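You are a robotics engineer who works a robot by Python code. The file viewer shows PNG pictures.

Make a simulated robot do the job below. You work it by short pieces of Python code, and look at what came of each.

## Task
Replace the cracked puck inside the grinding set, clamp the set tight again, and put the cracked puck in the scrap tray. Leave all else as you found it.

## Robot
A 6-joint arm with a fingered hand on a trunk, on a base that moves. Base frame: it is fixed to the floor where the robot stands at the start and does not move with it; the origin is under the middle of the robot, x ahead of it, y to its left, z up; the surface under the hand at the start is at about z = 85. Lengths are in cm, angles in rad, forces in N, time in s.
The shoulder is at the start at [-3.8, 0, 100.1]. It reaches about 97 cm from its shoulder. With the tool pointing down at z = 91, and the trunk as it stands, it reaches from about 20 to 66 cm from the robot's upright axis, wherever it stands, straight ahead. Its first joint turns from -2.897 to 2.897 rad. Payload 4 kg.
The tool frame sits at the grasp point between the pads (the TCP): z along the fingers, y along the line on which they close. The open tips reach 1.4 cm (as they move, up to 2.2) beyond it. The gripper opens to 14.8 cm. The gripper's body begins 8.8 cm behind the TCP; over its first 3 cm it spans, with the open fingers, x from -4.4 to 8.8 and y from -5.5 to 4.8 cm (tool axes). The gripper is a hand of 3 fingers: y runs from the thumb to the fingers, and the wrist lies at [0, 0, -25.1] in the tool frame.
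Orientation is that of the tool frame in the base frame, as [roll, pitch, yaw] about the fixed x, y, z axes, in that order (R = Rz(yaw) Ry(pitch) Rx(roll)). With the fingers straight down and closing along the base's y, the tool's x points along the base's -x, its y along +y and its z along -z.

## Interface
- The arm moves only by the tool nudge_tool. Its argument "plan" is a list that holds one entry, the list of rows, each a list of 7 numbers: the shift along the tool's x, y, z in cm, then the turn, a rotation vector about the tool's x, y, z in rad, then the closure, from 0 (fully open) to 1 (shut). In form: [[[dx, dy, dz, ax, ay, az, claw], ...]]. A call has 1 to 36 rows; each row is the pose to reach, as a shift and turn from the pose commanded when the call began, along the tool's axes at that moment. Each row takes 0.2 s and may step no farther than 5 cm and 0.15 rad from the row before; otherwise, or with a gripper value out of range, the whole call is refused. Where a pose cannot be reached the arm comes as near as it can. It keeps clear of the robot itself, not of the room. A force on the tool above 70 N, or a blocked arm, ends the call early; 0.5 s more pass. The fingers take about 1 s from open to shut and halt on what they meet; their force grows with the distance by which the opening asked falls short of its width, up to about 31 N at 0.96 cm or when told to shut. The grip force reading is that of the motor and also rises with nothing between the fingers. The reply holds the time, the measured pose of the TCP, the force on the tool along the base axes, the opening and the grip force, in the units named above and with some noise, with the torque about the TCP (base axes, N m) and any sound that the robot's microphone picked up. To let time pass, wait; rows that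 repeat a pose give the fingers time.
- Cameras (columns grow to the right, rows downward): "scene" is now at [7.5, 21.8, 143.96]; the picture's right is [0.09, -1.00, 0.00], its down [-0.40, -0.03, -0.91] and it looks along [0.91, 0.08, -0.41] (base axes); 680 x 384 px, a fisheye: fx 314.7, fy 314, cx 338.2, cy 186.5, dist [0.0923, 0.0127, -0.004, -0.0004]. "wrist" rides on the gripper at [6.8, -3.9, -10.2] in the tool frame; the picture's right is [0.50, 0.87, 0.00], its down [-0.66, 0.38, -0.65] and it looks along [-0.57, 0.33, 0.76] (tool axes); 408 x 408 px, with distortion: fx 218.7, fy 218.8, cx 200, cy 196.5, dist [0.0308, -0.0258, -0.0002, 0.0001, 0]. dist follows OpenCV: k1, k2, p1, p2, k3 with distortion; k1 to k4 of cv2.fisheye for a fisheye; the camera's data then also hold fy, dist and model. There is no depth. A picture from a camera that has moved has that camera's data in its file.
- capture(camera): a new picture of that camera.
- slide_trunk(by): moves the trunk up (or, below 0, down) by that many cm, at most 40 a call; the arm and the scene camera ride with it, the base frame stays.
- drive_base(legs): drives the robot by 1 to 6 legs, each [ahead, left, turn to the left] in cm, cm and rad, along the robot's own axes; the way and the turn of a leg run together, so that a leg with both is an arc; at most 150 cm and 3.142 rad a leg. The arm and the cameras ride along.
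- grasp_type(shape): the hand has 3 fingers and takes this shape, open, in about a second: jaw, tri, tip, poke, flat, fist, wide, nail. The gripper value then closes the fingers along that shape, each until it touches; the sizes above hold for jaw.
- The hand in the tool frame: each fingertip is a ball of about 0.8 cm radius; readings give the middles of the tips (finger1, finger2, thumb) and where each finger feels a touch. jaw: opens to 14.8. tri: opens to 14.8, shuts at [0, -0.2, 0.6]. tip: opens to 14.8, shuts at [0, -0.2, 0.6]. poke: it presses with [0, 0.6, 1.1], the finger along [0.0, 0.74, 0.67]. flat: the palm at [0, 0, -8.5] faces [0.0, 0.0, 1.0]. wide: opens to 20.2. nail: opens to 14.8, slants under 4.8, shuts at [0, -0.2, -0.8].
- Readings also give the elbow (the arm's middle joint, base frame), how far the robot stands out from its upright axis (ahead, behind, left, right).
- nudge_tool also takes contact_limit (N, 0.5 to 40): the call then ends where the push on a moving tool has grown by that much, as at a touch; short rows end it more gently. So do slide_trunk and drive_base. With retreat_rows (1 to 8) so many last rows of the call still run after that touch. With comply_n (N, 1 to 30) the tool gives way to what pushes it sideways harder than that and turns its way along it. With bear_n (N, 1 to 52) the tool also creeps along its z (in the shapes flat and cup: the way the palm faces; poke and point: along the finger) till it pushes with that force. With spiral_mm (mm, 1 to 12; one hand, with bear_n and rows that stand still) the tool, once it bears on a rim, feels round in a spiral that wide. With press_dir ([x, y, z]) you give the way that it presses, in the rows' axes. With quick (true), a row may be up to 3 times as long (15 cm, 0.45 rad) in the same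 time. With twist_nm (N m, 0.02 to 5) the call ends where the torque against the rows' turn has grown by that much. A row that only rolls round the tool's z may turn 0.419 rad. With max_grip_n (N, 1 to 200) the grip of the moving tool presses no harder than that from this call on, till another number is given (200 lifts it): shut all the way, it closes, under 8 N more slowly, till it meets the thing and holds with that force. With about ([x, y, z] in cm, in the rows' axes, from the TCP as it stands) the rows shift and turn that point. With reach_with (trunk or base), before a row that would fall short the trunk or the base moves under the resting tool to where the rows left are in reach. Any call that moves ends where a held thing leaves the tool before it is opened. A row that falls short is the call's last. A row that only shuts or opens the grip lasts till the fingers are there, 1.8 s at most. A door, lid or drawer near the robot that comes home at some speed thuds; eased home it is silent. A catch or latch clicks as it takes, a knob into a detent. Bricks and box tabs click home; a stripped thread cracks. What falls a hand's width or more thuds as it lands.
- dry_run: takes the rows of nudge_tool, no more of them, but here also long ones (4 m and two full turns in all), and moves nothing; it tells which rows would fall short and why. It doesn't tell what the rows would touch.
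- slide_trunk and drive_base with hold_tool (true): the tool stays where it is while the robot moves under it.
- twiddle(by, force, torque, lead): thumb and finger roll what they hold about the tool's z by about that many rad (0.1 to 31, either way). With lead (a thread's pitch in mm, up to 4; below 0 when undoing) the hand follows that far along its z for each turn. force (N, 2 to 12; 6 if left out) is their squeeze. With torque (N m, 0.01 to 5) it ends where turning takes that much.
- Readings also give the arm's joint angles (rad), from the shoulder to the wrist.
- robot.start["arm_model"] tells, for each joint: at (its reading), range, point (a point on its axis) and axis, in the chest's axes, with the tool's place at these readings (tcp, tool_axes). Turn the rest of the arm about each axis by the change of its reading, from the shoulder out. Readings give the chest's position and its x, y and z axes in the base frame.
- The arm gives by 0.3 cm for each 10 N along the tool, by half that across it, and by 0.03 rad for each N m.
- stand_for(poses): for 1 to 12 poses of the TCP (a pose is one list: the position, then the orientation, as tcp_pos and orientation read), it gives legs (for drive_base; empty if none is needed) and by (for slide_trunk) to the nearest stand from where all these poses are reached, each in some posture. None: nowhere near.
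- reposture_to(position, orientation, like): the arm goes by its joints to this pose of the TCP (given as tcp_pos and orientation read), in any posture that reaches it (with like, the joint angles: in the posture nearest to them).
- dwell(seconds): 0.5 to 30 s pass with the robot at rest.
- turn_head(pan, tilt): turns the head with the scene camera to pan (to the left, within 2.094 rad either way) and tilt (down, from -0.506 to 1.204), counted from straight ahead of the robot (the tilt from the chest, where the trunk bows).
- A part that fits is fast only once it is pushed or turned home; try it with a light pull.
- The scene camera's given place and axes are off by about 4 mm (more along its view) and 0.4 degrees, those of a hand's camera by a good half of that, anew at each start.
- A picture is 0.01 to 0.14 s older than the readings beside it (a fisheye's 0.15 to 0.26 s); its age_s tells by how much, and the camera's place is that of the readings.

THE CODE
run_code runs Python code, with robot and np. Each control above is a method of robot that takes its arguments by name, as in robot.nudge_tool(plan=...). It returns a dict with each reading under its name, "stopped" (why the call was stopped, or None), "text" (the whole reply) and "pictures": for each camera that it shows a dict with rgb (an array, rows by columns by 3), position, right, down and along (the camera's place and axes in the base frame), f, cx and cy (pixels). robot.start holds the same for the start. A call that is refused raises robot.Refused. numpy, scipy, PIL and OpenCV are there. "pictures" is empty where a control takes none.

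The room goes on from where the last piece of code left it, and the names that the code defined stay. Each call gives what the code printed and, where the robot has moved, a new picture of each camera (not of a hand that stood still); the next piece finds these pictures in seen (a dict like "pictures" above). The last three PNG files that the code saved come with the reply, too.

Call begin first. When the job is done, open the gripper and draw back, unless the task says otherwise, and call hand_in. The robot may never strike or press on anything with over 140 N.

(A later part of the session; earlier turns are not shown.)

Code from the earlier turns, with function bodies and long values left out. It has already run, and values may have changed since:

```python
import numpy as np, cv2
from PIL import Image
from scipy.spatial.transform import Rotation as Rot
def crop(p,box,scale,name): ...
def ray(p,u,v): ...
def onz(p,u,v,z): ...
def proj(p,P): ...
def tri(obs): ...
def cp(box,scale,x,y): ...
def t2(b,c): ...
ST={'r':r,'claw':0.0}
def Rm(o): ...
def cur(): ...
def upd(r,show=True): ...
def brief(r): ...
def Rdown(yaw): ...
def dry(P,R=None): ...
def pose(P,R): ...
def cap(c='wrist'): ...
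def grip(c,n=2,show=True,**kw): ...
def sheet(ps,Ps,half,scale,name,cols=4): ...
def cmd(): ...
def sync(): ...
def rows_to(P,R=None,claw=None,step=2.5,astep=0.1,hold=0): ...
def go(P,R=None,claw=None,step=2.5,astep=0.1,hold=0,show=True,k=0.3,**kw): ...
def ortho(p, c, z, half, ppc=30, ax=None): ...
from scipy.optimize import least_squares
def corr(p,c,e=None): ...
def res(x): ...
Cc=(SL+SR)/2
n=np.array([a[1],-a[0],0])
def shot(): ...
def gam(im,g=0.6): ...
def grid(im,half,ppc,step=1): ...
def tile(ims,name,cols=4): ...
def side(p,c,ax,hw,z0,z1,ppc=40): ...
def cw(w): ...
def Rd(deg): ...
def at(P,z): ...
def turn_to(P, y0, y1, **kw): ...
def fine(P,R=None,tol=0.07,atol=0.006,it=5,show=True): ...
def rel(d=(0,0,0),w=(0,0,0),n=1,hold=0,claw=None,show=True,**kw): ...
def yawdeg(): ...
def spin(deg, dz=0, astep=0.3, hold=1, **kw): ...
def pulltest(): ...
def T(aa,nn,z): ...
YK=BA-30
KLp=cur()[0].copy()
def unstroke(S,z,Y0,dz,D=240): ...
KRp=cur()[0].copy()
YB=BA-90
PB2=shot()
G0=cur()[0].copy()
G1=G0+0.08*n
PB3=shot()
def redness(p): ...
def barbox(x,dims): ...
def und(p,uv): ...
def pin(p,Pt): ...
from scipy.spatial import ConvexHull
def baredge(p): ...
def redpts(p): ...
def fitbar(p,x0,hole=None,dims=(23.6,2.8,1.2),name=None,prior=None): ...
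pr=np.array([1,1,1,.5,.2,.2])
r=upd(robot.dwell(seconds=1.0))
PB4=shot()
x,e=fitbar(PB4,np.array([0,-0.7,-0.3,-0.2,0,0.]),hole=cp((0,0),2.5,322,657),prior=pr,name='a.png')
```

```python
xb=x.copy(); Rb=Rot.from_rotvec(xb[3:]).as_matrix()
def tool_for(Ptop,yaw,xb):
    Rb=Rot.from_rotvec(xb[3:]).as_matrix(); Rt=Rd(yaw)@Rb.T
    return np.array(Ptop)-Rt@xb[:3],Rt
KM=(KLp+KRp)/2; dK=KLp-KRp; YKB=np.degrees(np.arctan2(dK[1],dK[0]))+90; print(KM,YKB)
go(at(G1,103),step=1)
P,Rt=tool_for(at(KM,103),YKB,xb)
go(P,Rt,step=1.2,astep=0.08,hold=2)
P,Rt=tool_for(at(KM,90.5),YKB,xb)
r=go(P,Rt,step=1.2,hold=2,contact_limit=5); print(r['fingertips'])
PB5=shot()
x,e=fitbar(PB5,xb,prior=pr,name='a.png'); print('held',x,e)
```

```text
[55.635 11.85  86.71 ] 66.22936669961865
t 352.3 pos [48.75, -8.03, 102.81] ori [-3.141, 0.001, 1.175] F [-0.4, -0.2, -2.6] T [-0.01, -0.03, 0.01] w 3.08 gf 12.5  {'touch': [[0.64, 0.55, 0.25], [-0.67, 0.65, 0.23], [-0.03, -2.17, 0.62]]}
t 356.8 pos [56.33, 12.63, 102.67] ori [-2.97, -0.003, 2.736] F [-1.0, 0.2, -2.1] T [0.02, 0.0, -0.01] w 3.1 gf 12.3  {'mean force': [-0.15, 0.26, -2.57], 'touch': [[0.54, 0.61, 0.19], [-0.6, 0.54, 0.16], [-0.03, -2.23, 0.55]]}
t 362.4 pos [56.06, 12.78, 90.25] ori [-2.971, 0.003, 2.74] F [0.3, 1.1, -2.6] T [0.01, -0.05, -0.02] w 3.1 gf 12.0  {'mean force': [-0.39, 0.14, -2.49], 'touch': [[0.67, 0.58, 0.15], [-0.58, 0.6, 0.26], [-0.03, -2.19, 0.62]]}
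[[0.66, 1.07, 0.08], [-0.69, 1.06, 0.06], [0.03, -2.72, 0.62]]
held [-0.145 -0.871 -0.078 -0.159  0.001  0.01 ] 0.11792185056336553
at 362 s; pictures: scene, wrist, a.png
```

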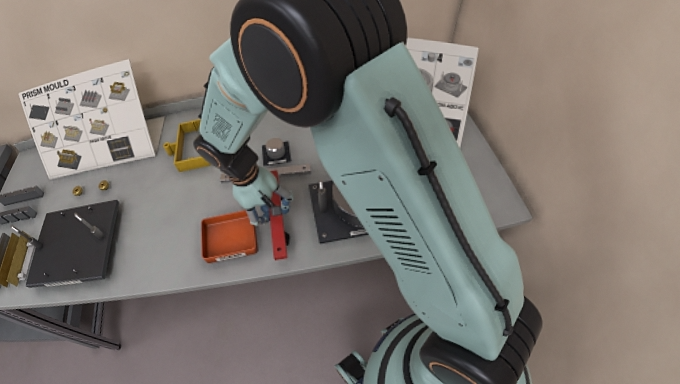

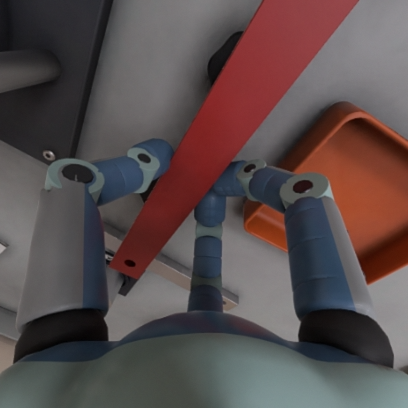

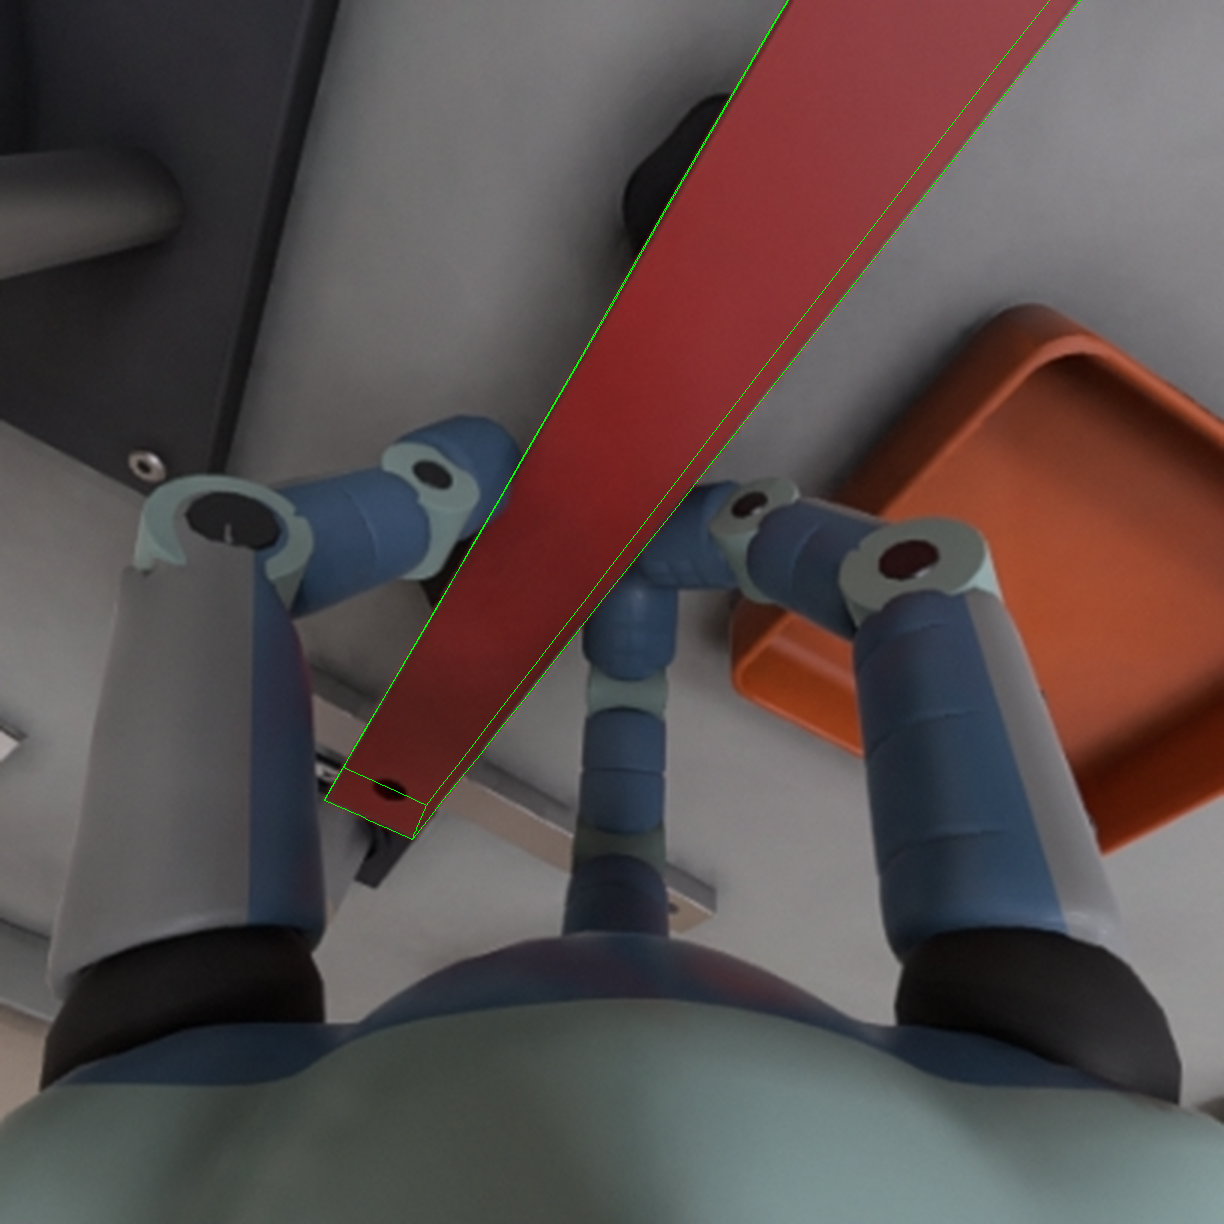

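```python
xb=(xb+x)/2
P,Rt=tool_for(at(KM,88.3),YKB,xb)
r=go(P,Rt,step=0.6,hold=1,contact_limit=3)
if not r['stopped']:
    P,Rt=tool_for(at(KM,87.2),YKB,xb)
    r=go(P,Rt,step=0.12,contact_limit=3)
r=upd(robot.dwell(seconds=0.6)); print(r['fingertips'])
PB6=shot(); crop(PB6,(0,0,408,408),2.5,'a.png')
```

```text
t 363.7 pos [55.92, 12.66, 88.06] ori [-2.978, 0.002, 2.74] F [-0.5, -0.2, -2.2] T [0.05, -0.02, 0.01] w 3.1 gf 12.4  {'touch': [[0.55, 0.6, 0.22], [-0.59, 0.62, 0.21], [-0.01, -2.24, 0.61]]}
t 364.8 pos [55.95, 12.85, 88.07] ori [-2.98, 0.002, 2.74] F [0.6, 0.2, -2.1] T [0.02, -0.02, -0.01] w 3.12 gf 12.9 STOP:stopped in row 3: the force on the tool changed by as much as was asked; the commanded pose now lies on the row's line, as far along as the tool got {'touch': [[0.61, 0.6, 0.21], [-0.63, 0.66, 0.25], [-0.02, -2.14, 0.57]], 'stopped in row 3': "the force on the tool changed by as much as was asked; the commanded pose now lies on the row's line, as far along as the tool got"}
t 365.4 pos [55.95, 12.84, 88.07] ori [-2.98, 0.002, 2.74] F [0.1, -0.3, -2.2] T [0.0, 0.0, -0.02] w 3.12 gf 12.3  {'mean force': [0.1, -0.04, -1.76], 'touch': [[0.55, 0.57, 0.25], [-0.61, 0.64, 0.19], [0.04, -2.15, 0.66]]}
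[[0.66, 1.07, 0.08], [-0.69, 1.06, 0.06], [0.03, -2.72, 0.62]]
at 365 s; pictures: scene, wrist, a.png
```

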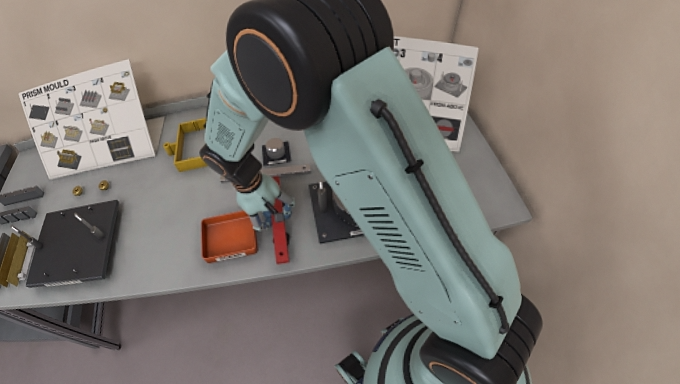

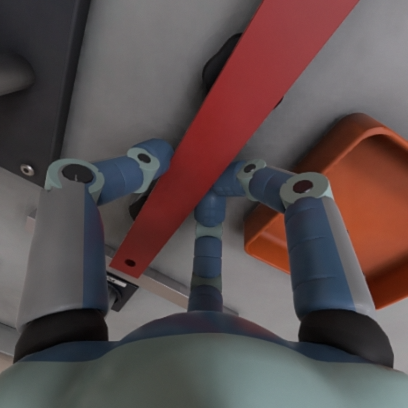

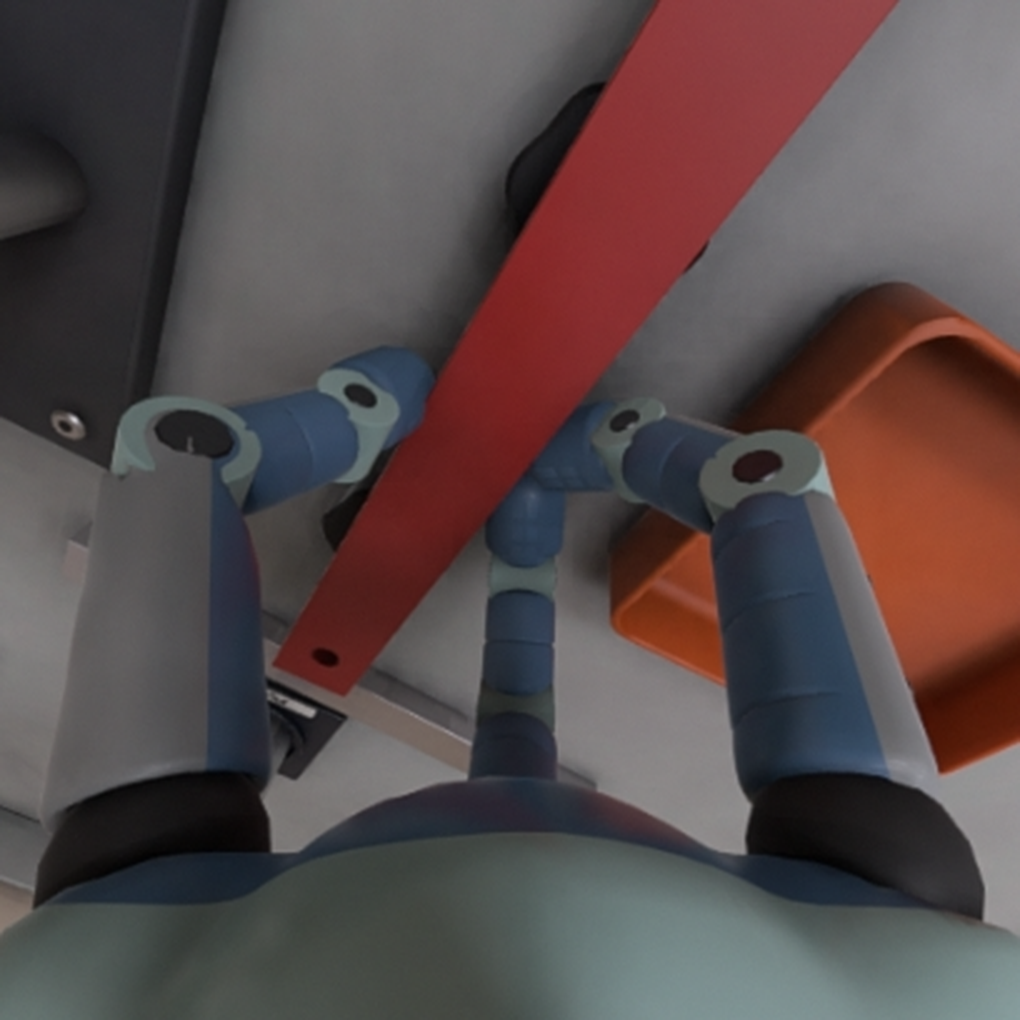

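```python
sync(); rel(d=(0,0,0.1),hold=2)
rows=[[0,0,0,0,0,0,cw(w)] for w in [3.2,3.6,4.0,4.5,5.0,5.4,5.4]]
upd(robot.nudge_tool(plan=[rows])); ST['claw']=cw(5.4)
sync(); p0=cur()[0]
go(p0+np.array([0,0,3.5]),step=0.7,contact_limit=4)
go(at(p0,101),Rd(YKB),hold=2)
PB7=shot(); crop(PB7,(0,0,408,408),2.5,'a.png')
```

```text
t 366.1 pos [56.06, 12.74, 87.95] ori [-2.98, 0.002, 2.74] F [-1.0, 0.7, -0.3] T [0.03, 0.03, -0.01] w 3.12 gf 12.5  {'mean force': [-0.55, 0.69, -0.2], 'touch': [[0.63, 0.59, 0.22], [-0.6, 0.55, 0.28], [-0.02, -2.28, 0.61]]}
t 368.3 pos [56.05, 12.78, 87.98] ori [-2.978, 0.002, 2.74] F [-0.6, 0.4, -1.1] T [0.03, -0.02, -0.02] w 5.4 gf 0.0  {'mean force': [-0.31, -0.34, 0.37]}
t 370.1 pos [56.05, 12.74, 91.42] ori [-2.98, 0.004, 2.74] F [-0.7, -0.2, 0.3] T [0.01, 0.01, 0.0] w 5.43 gf 0.1  
t 371.4 pos [55.98, 13.03, 101.01] ori [-3.141, 0.005, 2.727] F [-0.4, 0.6, 0.3] T [-0.03, 0.01, -0.01] w 5.43 gf 0.1  {'mean force': [-0.42, 0.22, 0.56]}
at 371 s; pictures: scene, wrist, a.png
```

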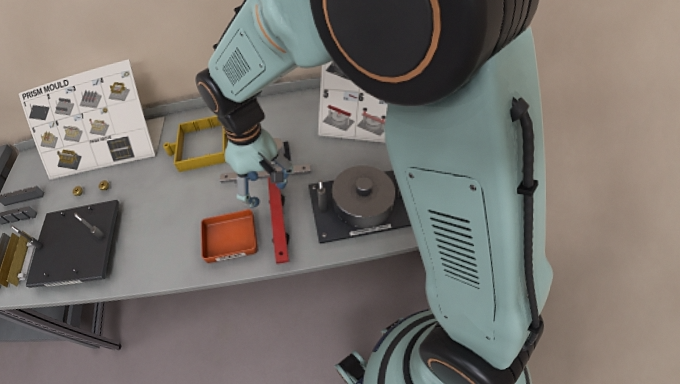

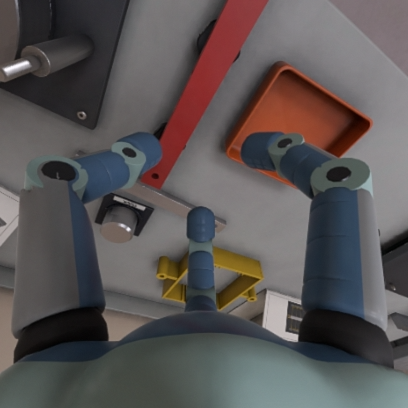

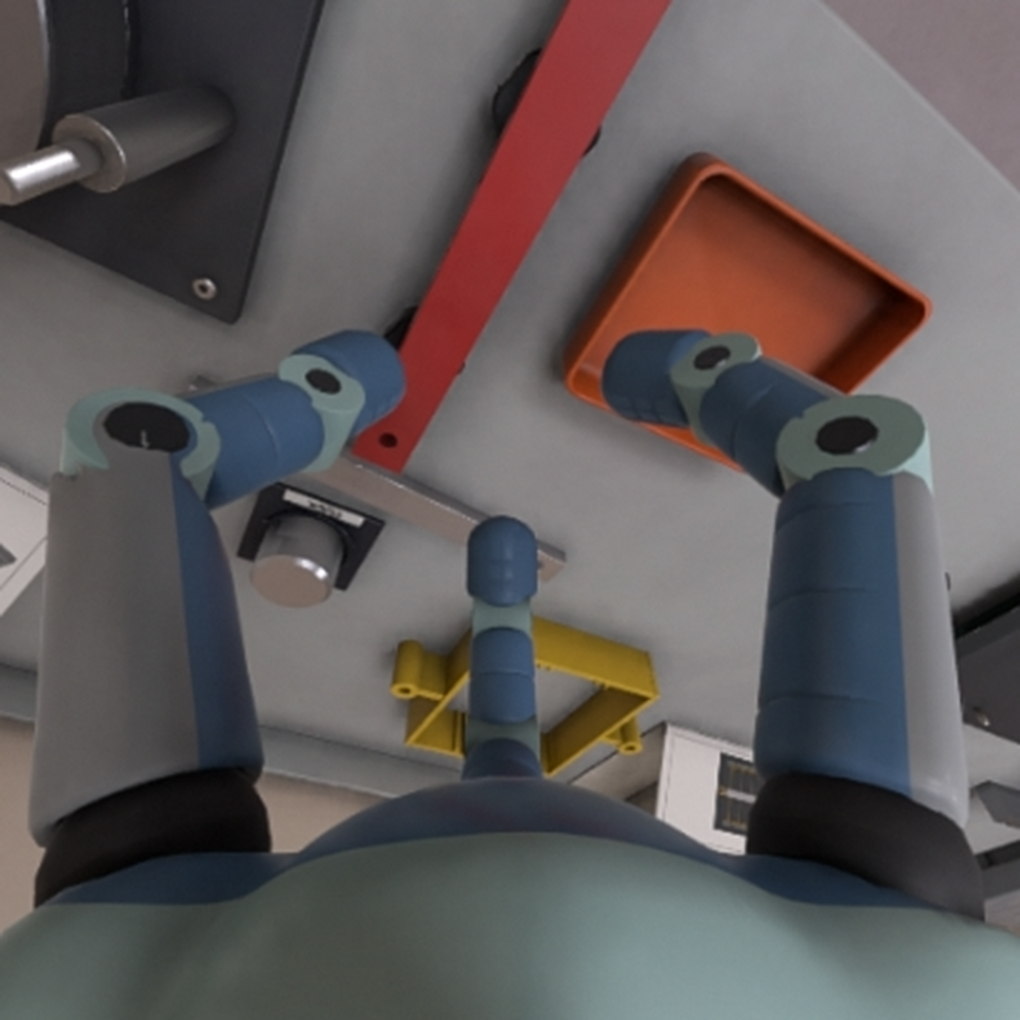

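```python
go(at(p0,106))
upd(robot.grasp_type(shape='tri')); ST['claw']=0
go(T(0,0,105),Rd(YK),claw=cw(7),astep=0.14)
go(T(0,0,101),hold=2); L1=shot()
turn_to(T(0,0,101),YK,YK-180,hold=2); L2=shot()
turn_to(T(0,0,101),YK-180,YK,hold=2)
tile([grid(gam(ortho(p,Cc,z,8,40)),8,40) for p,z in [(L1,91.8),(L2,91.8),(L1,94.5),(L2,94.5)]],'a.png',2)
```

```text
t 372.3 pos [55.9, 12.75, 105.65] ori [-3.141, 0.003, 2.727] F [0.8, 0.8, -0.2] T [0.02, -0.03, 0.01] w 5.43 gf 0.0  
t 373.2 pos [55.87, 12.76, 105.67] ori [-3.141, 0.003, 2.727] F [-0.2, -0.2, -0.4] T [-0.01, 0.03, -0.01] w 14.03 gf 0.1  
t 375.5 pos [47.91, -7.9, 105.07] ori [3.139, -0.003, 2.213] F [-0.2, 0.5, 0.6] T [0.06, 0.02, -0.01] w 6.81 gf 0.0  
t 376.5 pos [47.87, -7.9, 100.89] ori [3.141, -0.003, 2.213] F [0.6, -0.3, -0.1] T [0.0, 0.0, -0.01] w 6.89 gf 0.0  {'mean force': [0.08, 0.52, -0.8]}
t 382.3 pos [48.0, -7.88, 101.05] ori [3.137, 0.0, -0.926] F [0.1, 0.2, 0.2] T [0.01, -0.01, 0.01] w 6.89 gf 0.1  {'mean force': [-0.23, 0.26, -0.46]}
t 388.2 pos [48.04, -7.83, 101.03] ori [3.138, 0.001, 2.224] F [0.5, 0.9, 0.8] T [0.01, 0.05, -0.02] w 6.89 gf 0.0  {'mean force': [-0.47, -0.06, -0.17]}
at 388 s; pictures: scene, wrist, a.png
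```

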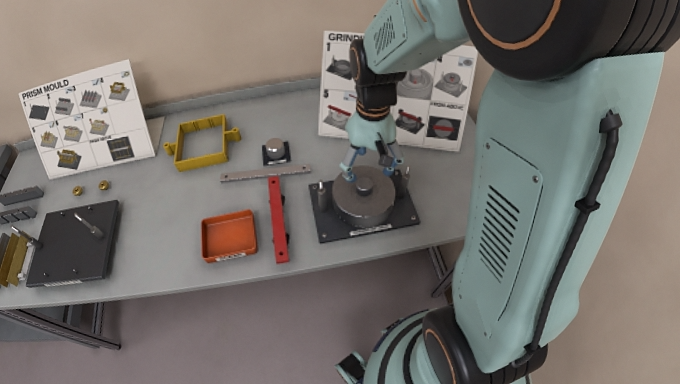

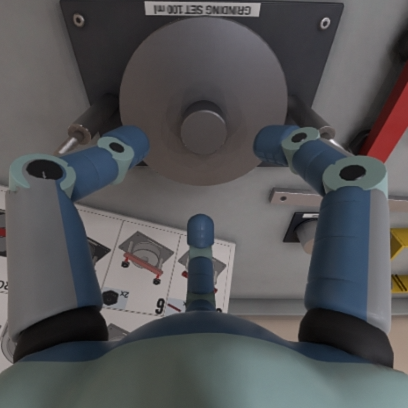

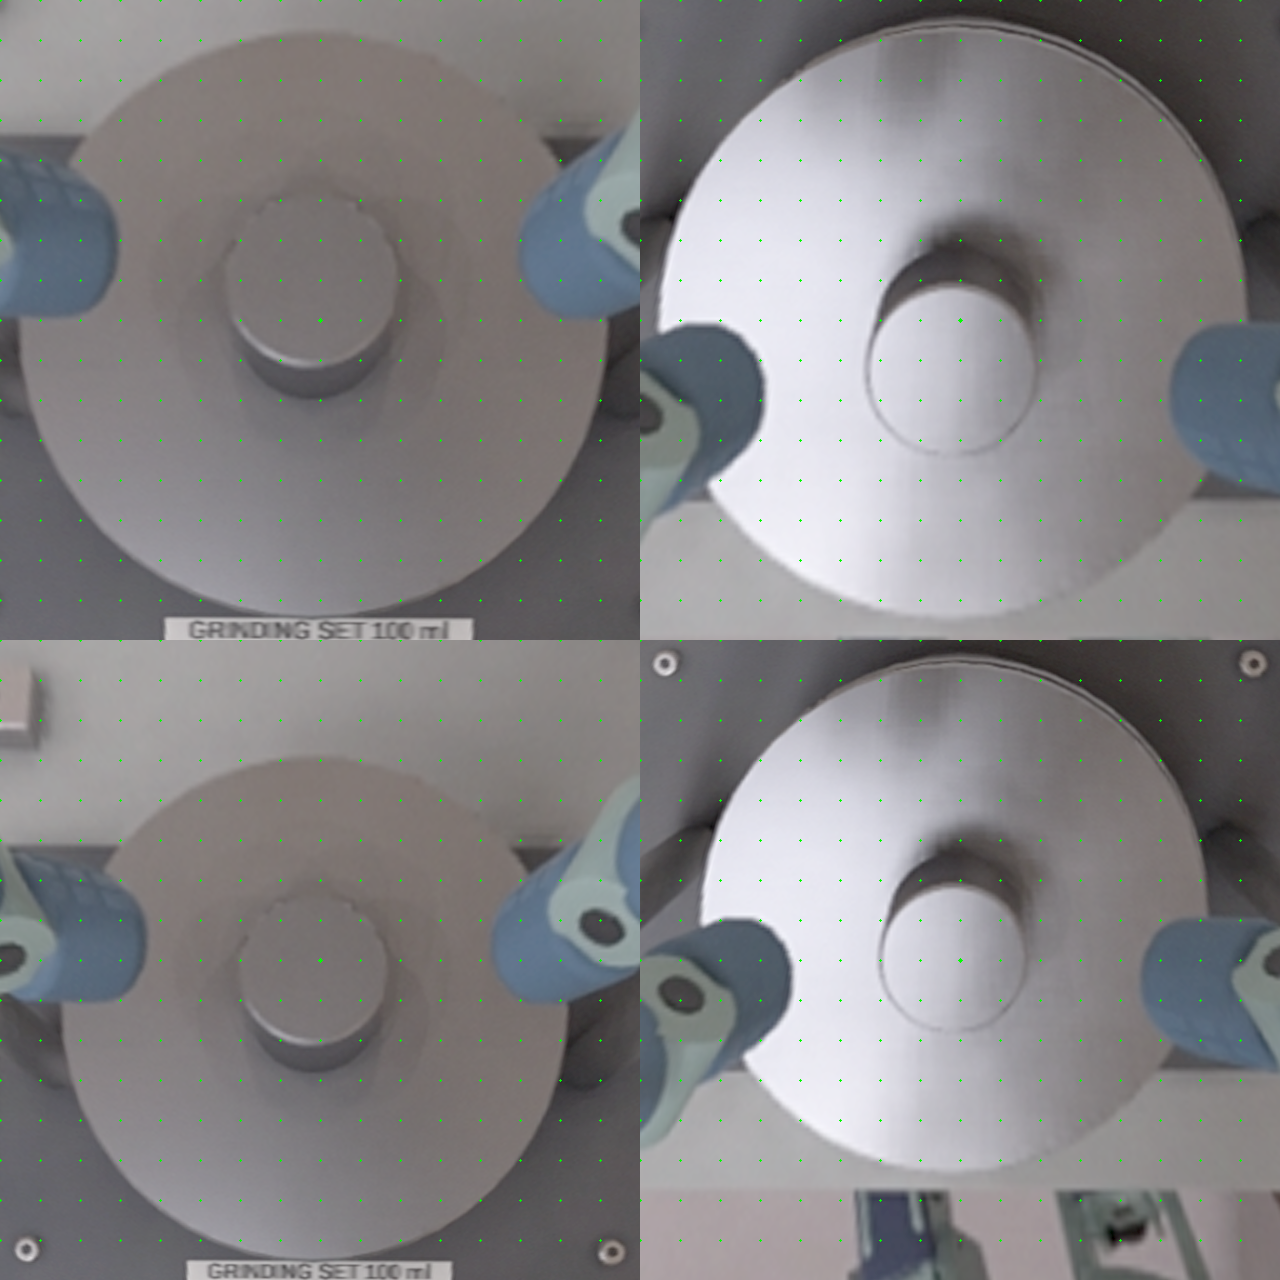

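```python
LC=T(0.17,-0.07,0)
go(at(LC,97),claw=cw(5.8),hold=1)
go(at(LC,93.8),step=0.6,hold=2,contact_limit=5)
r=grip(cw(4.4),n=2); r=grip(1,n=3); print(r['fingertips'])
LG=cur()[0].copy(); L3=shot()
for z in [94.3,94.9,95.6]:
    r=go(at(LC,z),step=0.25,hold=2,k=0); print(r['fingertips'])
L4=shot(); crop(L4,(0,0,408,408),2.5,'a.png')
```

```text
t 389.1 pos [47.99, -7.67, 97.01] ori [3.139, 0.003, 2.222] F [0.4, 1.1, 0.3] T [-0.03, 0.02, 0.0] w 5.76 gf 0.0  
t 390.9 pos [48.0, -7.7, 93.68] ori [3.139, 0.003, 2.222] F [-0.1, -0.6, -0.5] T [-0.01, 0.0, -0.01] w 5.76 gf 0.0  {'mean force': [-0.04, 0.05, -0.25]}
t 391.9 pos [48.0, -7.71, 93.69] ori [3.139, 0.003, 2.222] F [1.0, 0.4, -0.1] T [0.01, 0.01, -0.01] w 4.25 gf 0.1  {'mean force': [-0.03, 0.12, -0.14]}
t 393.2 pos [47.92, -7.6, 93.6] ori [3.14, 0.001, 2.22] F [-2.3, -1.0, -0.2] T [-0.01, -0.04, -0.05] w 3.23 gf 30.8  {'mean force': [-0.78, -0.7, 0.34], 'touch': [[1.62, 0.95, 0.52], [-1.63, 0.99, 0.48], [0.01, -1.82, 0.5]]}
[[2.11, 1.2, 0.51], [-2.08, 1.21, 0.53], [0.02, -2.2, 0.5]]
t 394.3 pos [48.02, -7.67, 93.86] ori [3.14, 0.004, 2.219] F [0.7, -0.2, -11.0] T [0.01, 0.01, 0.01] w 3.23 gf 31.6  {'mean force': [0.07, 0.17, -10.03], 'touch': [[1.77, 1.01, 0.4], [-1.61, 1.2, 0.56], [0.01, -1.73, 0.48]]}
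[[2.11, 1.2, 0.51], [-2.02, 1.27, 0.55], [0.02, -2.2, 0.5]]
t 395.9 pos [48.14, -7.65, 94.89] ori [-3.141, -0.004, 2.214] F [0.9, -0.1, -10.8] T [-0.07, 0.01, 0.01] w 3.23 gf 31.0  {'mean force': [-0.27, -0.25, -11.41], 'touch': [[1.62, 0.92, 0.49], [-1.62, 1.12, 0.45], [-0.01, -1.8, 0.53]]}
[[2.11, 1.2, 0.51], [-2.04, 1.22, 0.39], [0.02, -2.2, 0.5]]
t 397.0 pos [48.05, -7.67, 95.69] ori [-3.141, -0.004, 2.214] F [-0.4, -0.2, -10.7] T [0.0, -0.01, -0.03] w 3.23 gf 30.4  {'mean force': [0.33, 0.0, -11.56], 'touch': [[1.79, 0.99, 0.53], [-1.58, 1.16, 0.51], [-0.01, -1.69, 0.5]]}
[[2.11, 1.2, 0.51], [-1.96, 1.14, 0.49], [0.02, -2.2, 0.5]]
at 397 s; pictures: scene, wrist, a.png
```

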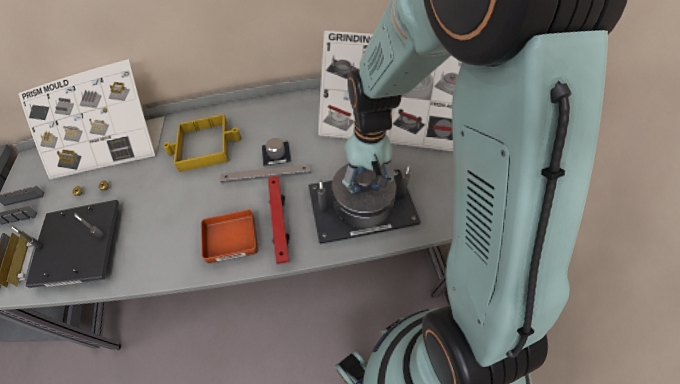

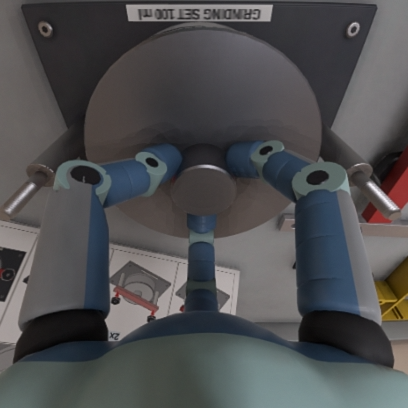

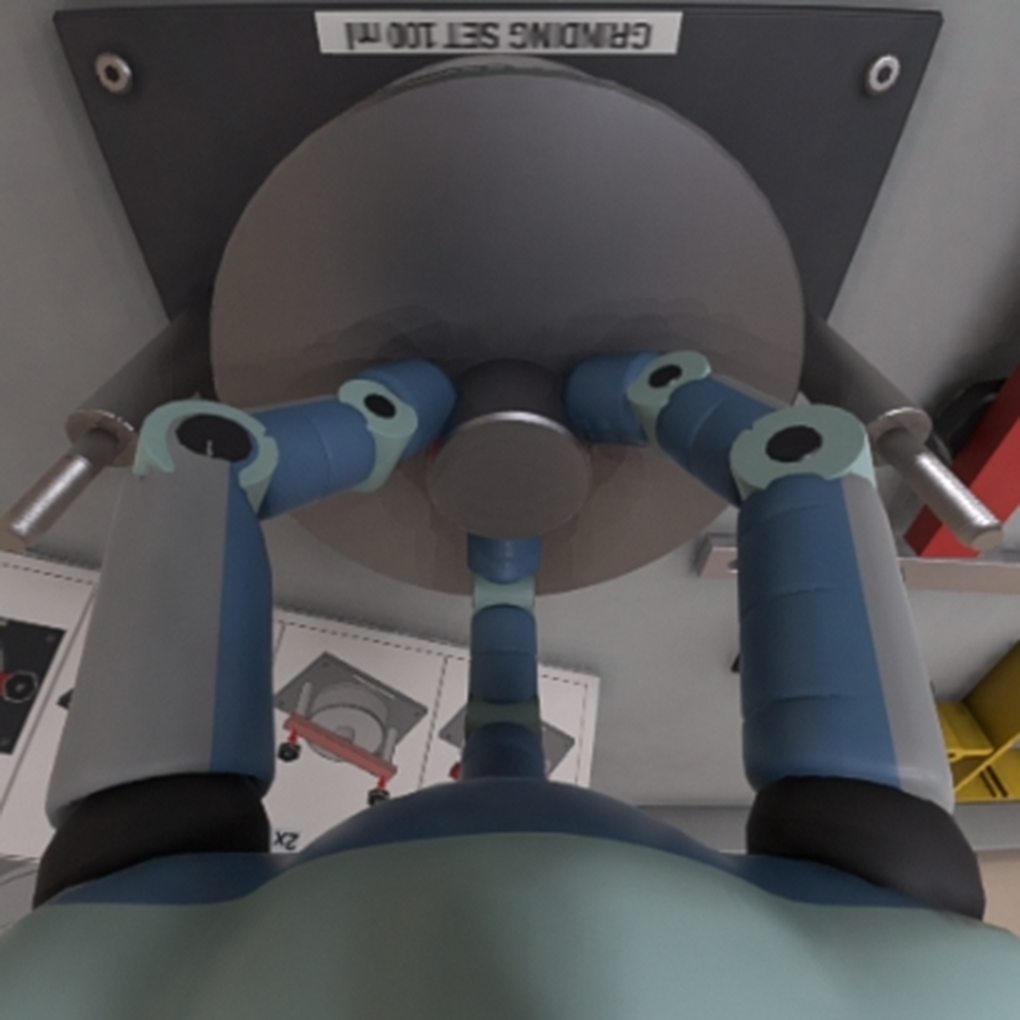

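```python
upd(robot.dwell(seconds=4)); L5=shot()
def zoom(p,box=(150,125,250,225),s=4,g=0.6): return gam(np.array(Image.fromarray(p['rgb']).crop(box).resize(((box[2]-box[0])*s,(box[3]-box[1])*s),Image.LANCZOS)),g)
tile([zoom(p) for p in (L3,L4,L5)],'a.png',3)
LP=T(-23.5,-3,0); dry(at(LP,104)); dry(at(LP,88))
```

```text
t 401.0 pos [48.05, -7.66, 95.69] ori [-3.141, -0.004, 2.214] F [0.3, -0.5, -10.9] T [0.0, -0.01, -0.03] w 3.23 gf 30.7  {'mean force': [0.01, -0.18, -11.49], 'touch': [[1.71, 1.06, 0.51], [-1.63, 1.09, 0.48], [-0.04, -1.65, 0.5]]}
every row is in reach
fingertips at the last pose, as now bent (base frame): [[35.7, -25.8, 103.5], [38.3, -29.0, 103.5], [34.3, -29.6, 103.6]]
every row is in reach
fingertips at the last pose, as now bent (base frame): [[35.7, -25.8, 87.5], [38.2, -29.0, 87.5], [34.2, -29.6, 87.6]]
at 401 s; pictures: scene, wrist, a.png
```

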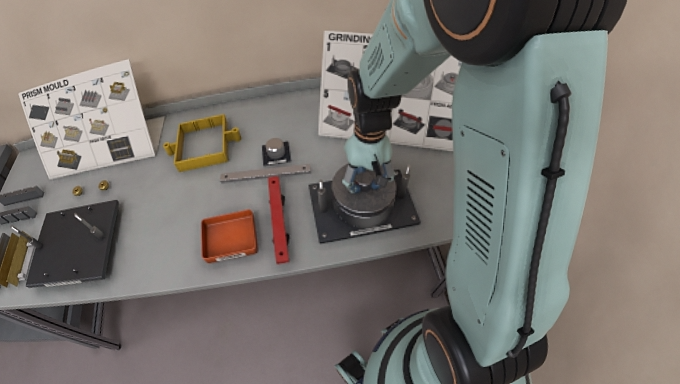

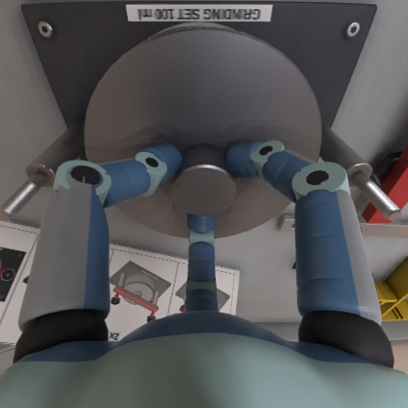

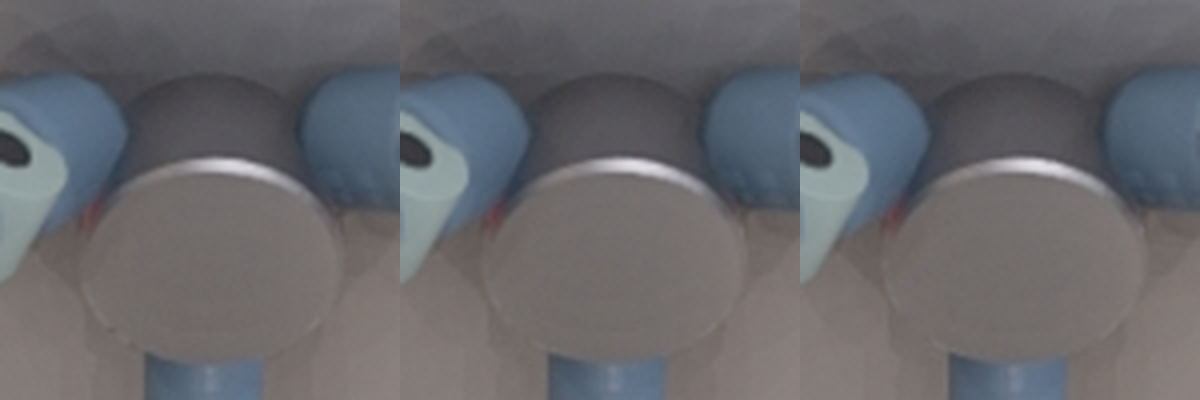

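```python
go(at(LC,104),step=1.0)
go(at(LP,104),step=1.3)
r=go(at(LP,90),step=1.2,hold=1,contact_limit=8)
L6=shot()
if not r['stopped']:
    r=go(at(LP,86.5),step=0.25,contact_limit=8)
upd(robot.dwell(seconds=0.6))
crop(shot(),(0,0,408,408),2.5,'a.png')
```

```text
t 403.3 pos [48.02, -7.58, 104.19] ori [-3.141, -0.004, 2.214] F [-0.5, 0.3, -11.3] T [0.01, -0.04, 0.01] w 3.23 gf 30.9  {'touch': [[1.72, 1.02, 0.5], [-1.56, 1.12, 0.5], [0.03, -1.7, 0.52]]}
t 407.6 pos [36.09, -28.31, 104.05] ori [-3.135, -0.003, 2.215] F [0.3, 0.5, -12.3] T [0.0, -0.02, 0.0] w 3.23 gf 31.2  {'touch': [[1.64, 1.06, 0.44], [-1.64, 1.17, 0.52], [-0.03, -1.68, 0.53]]}
t 413.6 pos [36.1, -28.2, 89.97] ori [-3.133, -0.001, 2.216] F [-0.1, -0.5, -10.7] T [-0.02, -0.01, 0.03] w 3.2 gf 31.1  {'touch': [[1.67, 1.1, 0.44], [-1.6, 1.12, 0.52], [-0.01, -1.76, 0.48]]}
t 416.6 pos [36.09, -28.29, 87.43] ori [-3.141, 0.0, 2.217] F [-0.2, -0.6, -10.5] T [0.0, 0.0, -0.03] w 3.19 gf 30.7 STOP:stopped in row 13: the force on the tool changed by as much as was asked; the commanded pose now lies on the row's line, as far along as the tool got {'touch': [[1.56, 1.11, 0.46], [-1.59, 1.09, 0.46], [0.04, -1.73, 0.56]], 'stopped in row 13': "the force on the tool changed by as much as was asked; the commanded pose now lies on the row's line, as far along as the tool got"}
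t 417.2 pos [36.1, -28.3, 87.44] ori [-3.141, 0.0, 2.217] F [-1.3, 0.0, -10.8] T [-0.01, -0.04, -0.04] w 3.19 gf 31.2  {'mean force': [-0.01, -0.17, -10.44], 'touch': [[1.63, 1.12, 0.55], [-1.58, 1.13, 0.57], [-0.05, -1.69, 0.44]]}
at 417 s; pictures: scene, wrist, a.png
```

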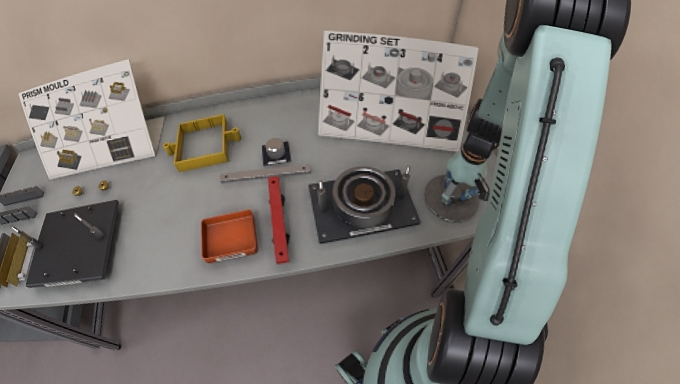

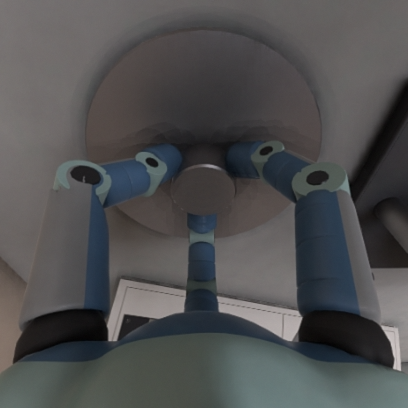

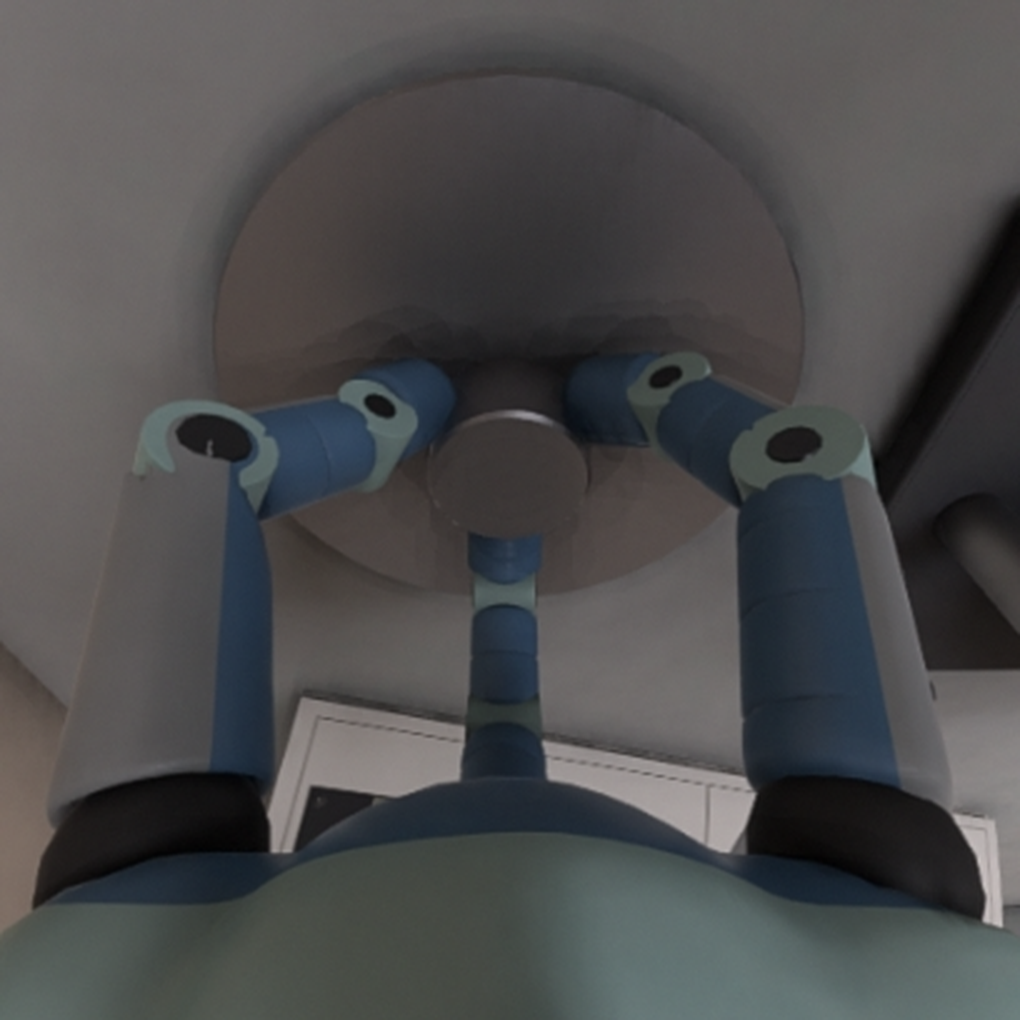

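```python
sync(); r=rel(d=(0,0,0.33),n=2,hold=2)
LPp=cur()[0].copy()
grip(cw(5.8),n=2)
sync(); go(at(LPp,92),Rd(YK),step=1,contact_limit=5)
go(at(LPp,105))
go(T(0,0,104),claw=cw(9),hold=2); B1=shot()
go(T(0,0,99.5),hold=2); B2=shot()
turn_to(T(0,0,102),YK,YK-180,hold=2); B3=shot()
turn_to(T(0,0,102),YK-180,YK,hold=2)
Image.fromarray(zoom(B2,(100,20,300,220),5)).save('a.png')
tile([grid(gam(ortho(p,Cc,z,8,40)),8,40) for p,z in [(B2,91.0),(B3,91.0),(B2,90),(B3,90)]],'b.png',2)
```

```text
t 418.1 pos [36.12, -28.28, 87.4] ori [-3.141, 0.002, 2.217] F [2.1, -1.5, -2.9] T [0.06, -0.02, -0.03] w 3.22 gf 31.2  {'mean force': [1.74, -0.91, -3.89], 'touch': [[1.62, 1.09, 0.43], [-1.58, 1.02, 0.52], [0.01, -1.66, 0.43]]}
t 419.9 pos [36.09, -28.26, 87.42] ori [-3.141, 0.002, 2.217] F [0.4, 0.6, -0.5] T [0.01, 0.03, 0.0] w 5.86 gf 0.1  {'mean force': [-0.2, -0.07, -1.44]}
t 422.2 pos [36.21, -28.36, 91.74] ori [-3.141, 0.002, 2.217] F [0.1, 0.3, -0.6] T [0.02, -0.03, -0.01] w 5.86 gf 0.0  
t 423.8 pos [36.0, -28.4, 104.78] ori [3.142, 0.002, 2.215] F [0.2, -0.2, 0.1] T [0.01, 0.03, 0.0] w 5.85 gf 0.1  
t 426.4 pos [47.95, -7.87, 103.99] ori [3.14, 0.002, 2.222] F [-0.4, -0.1, 0.2] T [0.02, -0.02, 0.0] w 8.87 gf 0.1  {'mean force': [0.25, 0.31, 0.21]}
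t 427.2 pos [48.04, -7.72, 99.52] ori [3.137, 0.001, 2.225] F [0.0, 0.5, -0.6] T [-0.01, -0.02, 0.01] w 8.87 gf 0.0  {'mean force': [0.18, 0.35, -0.61]}
t 433.0 pos [47.98, -7.82, 101.9] ori [3.141, 0.005, -0.925] F [0.1, 0.3, 0.0] T [0.0, -0.02, 0.01] w 8.87 gf 0.2  {'mean force': [0.42, -0.25, -0.01]}
t 438.8 pos [48.01, -7.77, 101.91] ori [3.142, -0.004, 2.221] F [0.1, 1.4, 0.3] T [-0.02, 0.02, -0.03] w 8.87 gf 0.0  {'mean force': [-0.37, 0.05, -0.39]}
at 439 s; pictures: scene, wrist, a.png, b.png
```

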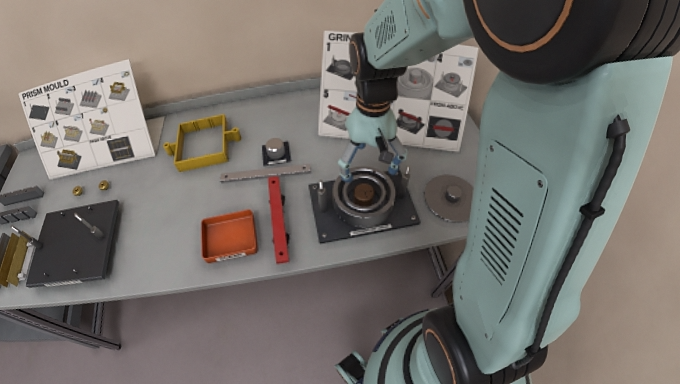

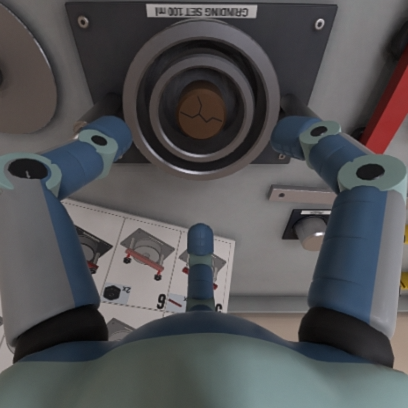

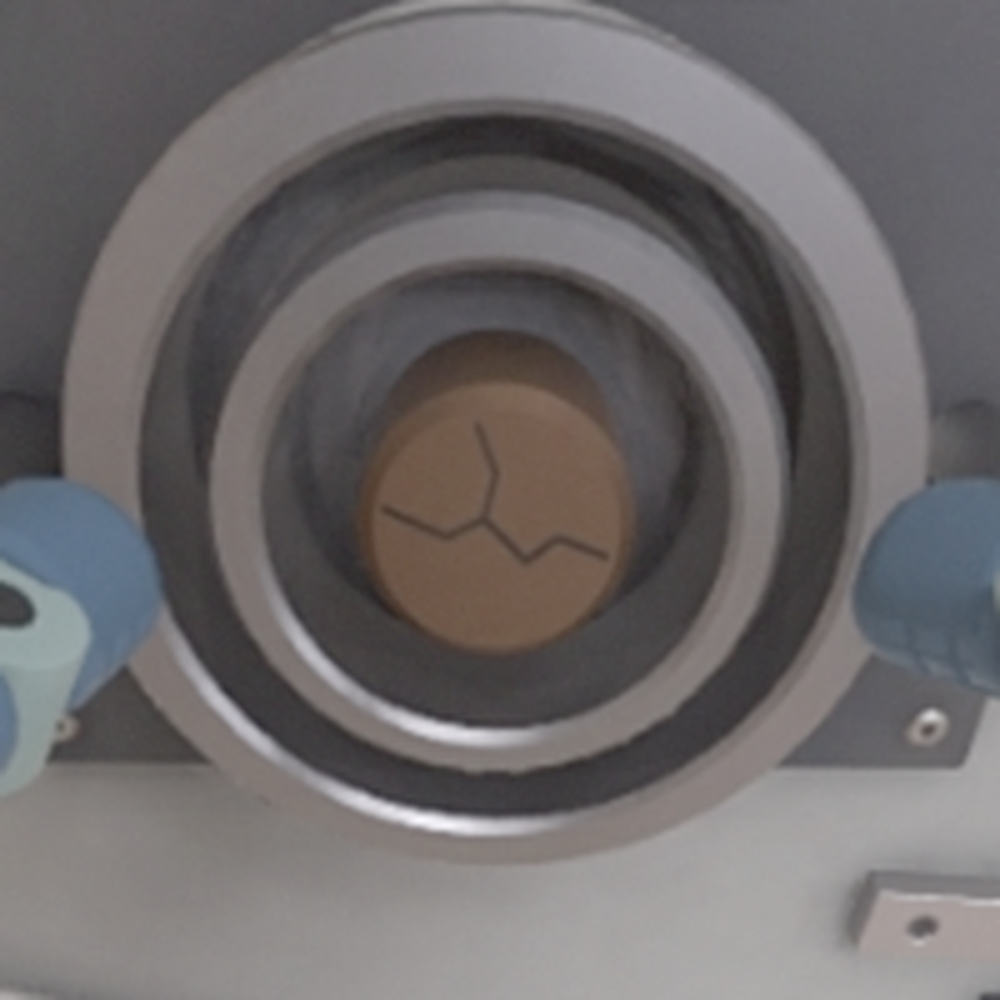

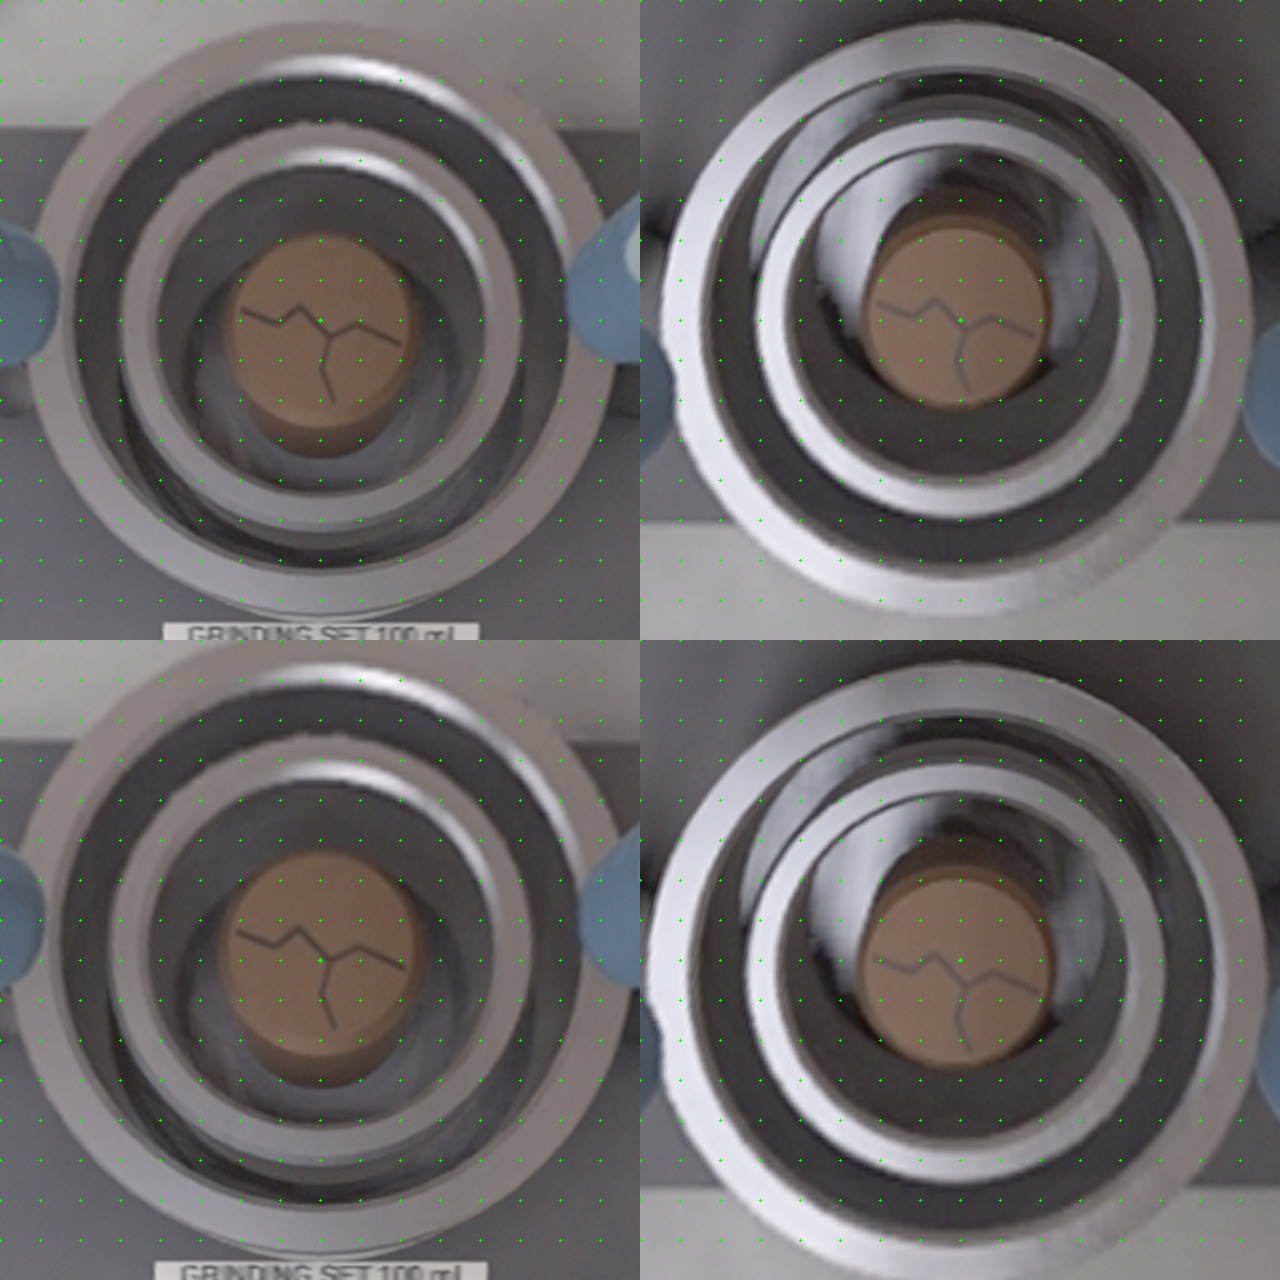

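```python
def profile(p,xpl=0.0,ppc=70,y0=-8.5,y1=0,z0=-5.5,z1=3):
    tp,tR=p['tcp']
    gy=y0+(np.arange(int((y1-y0)*ppc))+.5)/ppc; gz=z0+(np.arange(int((z1-z0)*ppc))+.5)/ppc
    Yy,Z=np.meshgrid(gy,gz); P=np.stack([Yy*0+xpl,Yy,Z],-1)@tR.T+tp
    uv=proj(p,P.reshape(-1,3)).reshape(*Yy.shape,2).astype(np.float32)
    im=gam(cv2.remap(p['rgb'],uv[...,0],uv[...,1],cv2.INTER_CUBIC)).copy()
    for z in np.arange(np.ceil(z0),z1):
        cv2.putText(im,str(int(z)),(2,int((z-z0)*ppc)+4),0,0.45,(255,255,0),1)
        for y in np.arange(np.ceil(y0),y1):
            cv2.circle(im,(int((y-y0)*ppc),int((z-z0)*ppc)),2,(0,255,0),-1)
    for y in np.arange(np.ceil(y0),y1): cv2.putText(im,str(int(y)),(int((y-y0)*ppc)-8,12),0,0.45,(255,255,0),1)
    return im
r=grip(cw(5.4),n=3); print(r['fingertips'])
F1=shot()
print(tri([(B2,*cp((100,20),5,484,520)),(B3,*proj(B3,T(-(966-960)/40,-(329-320)/40,91))[0])]))
tile([profile(F1,0),profile(F1,0.9)],'a.png',2)
S=cap('scene'); crop(S,(310,110,440,240),8,'b.png')
```

```text
t 440.4 pos [48.01, -7.77, 101.91] ori [-3.141, -0.003, 2.217] F [-0.4, 0.3, 0.5] T [-0.03, 0.01, 0.01] w 5.36 gf 0.1  {'mean force': [0.0, 0.14, -0.1]}
[[2.98, 1.68, 0.66], [-2.98, 1.74, 0.59], [-0.05, -3.45, 0.55]]
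(array([47.638, -7.875, 90.752]), [0.05, 0.05])
at 440 s; pictures: scene, wrist, a.png, b.png
```

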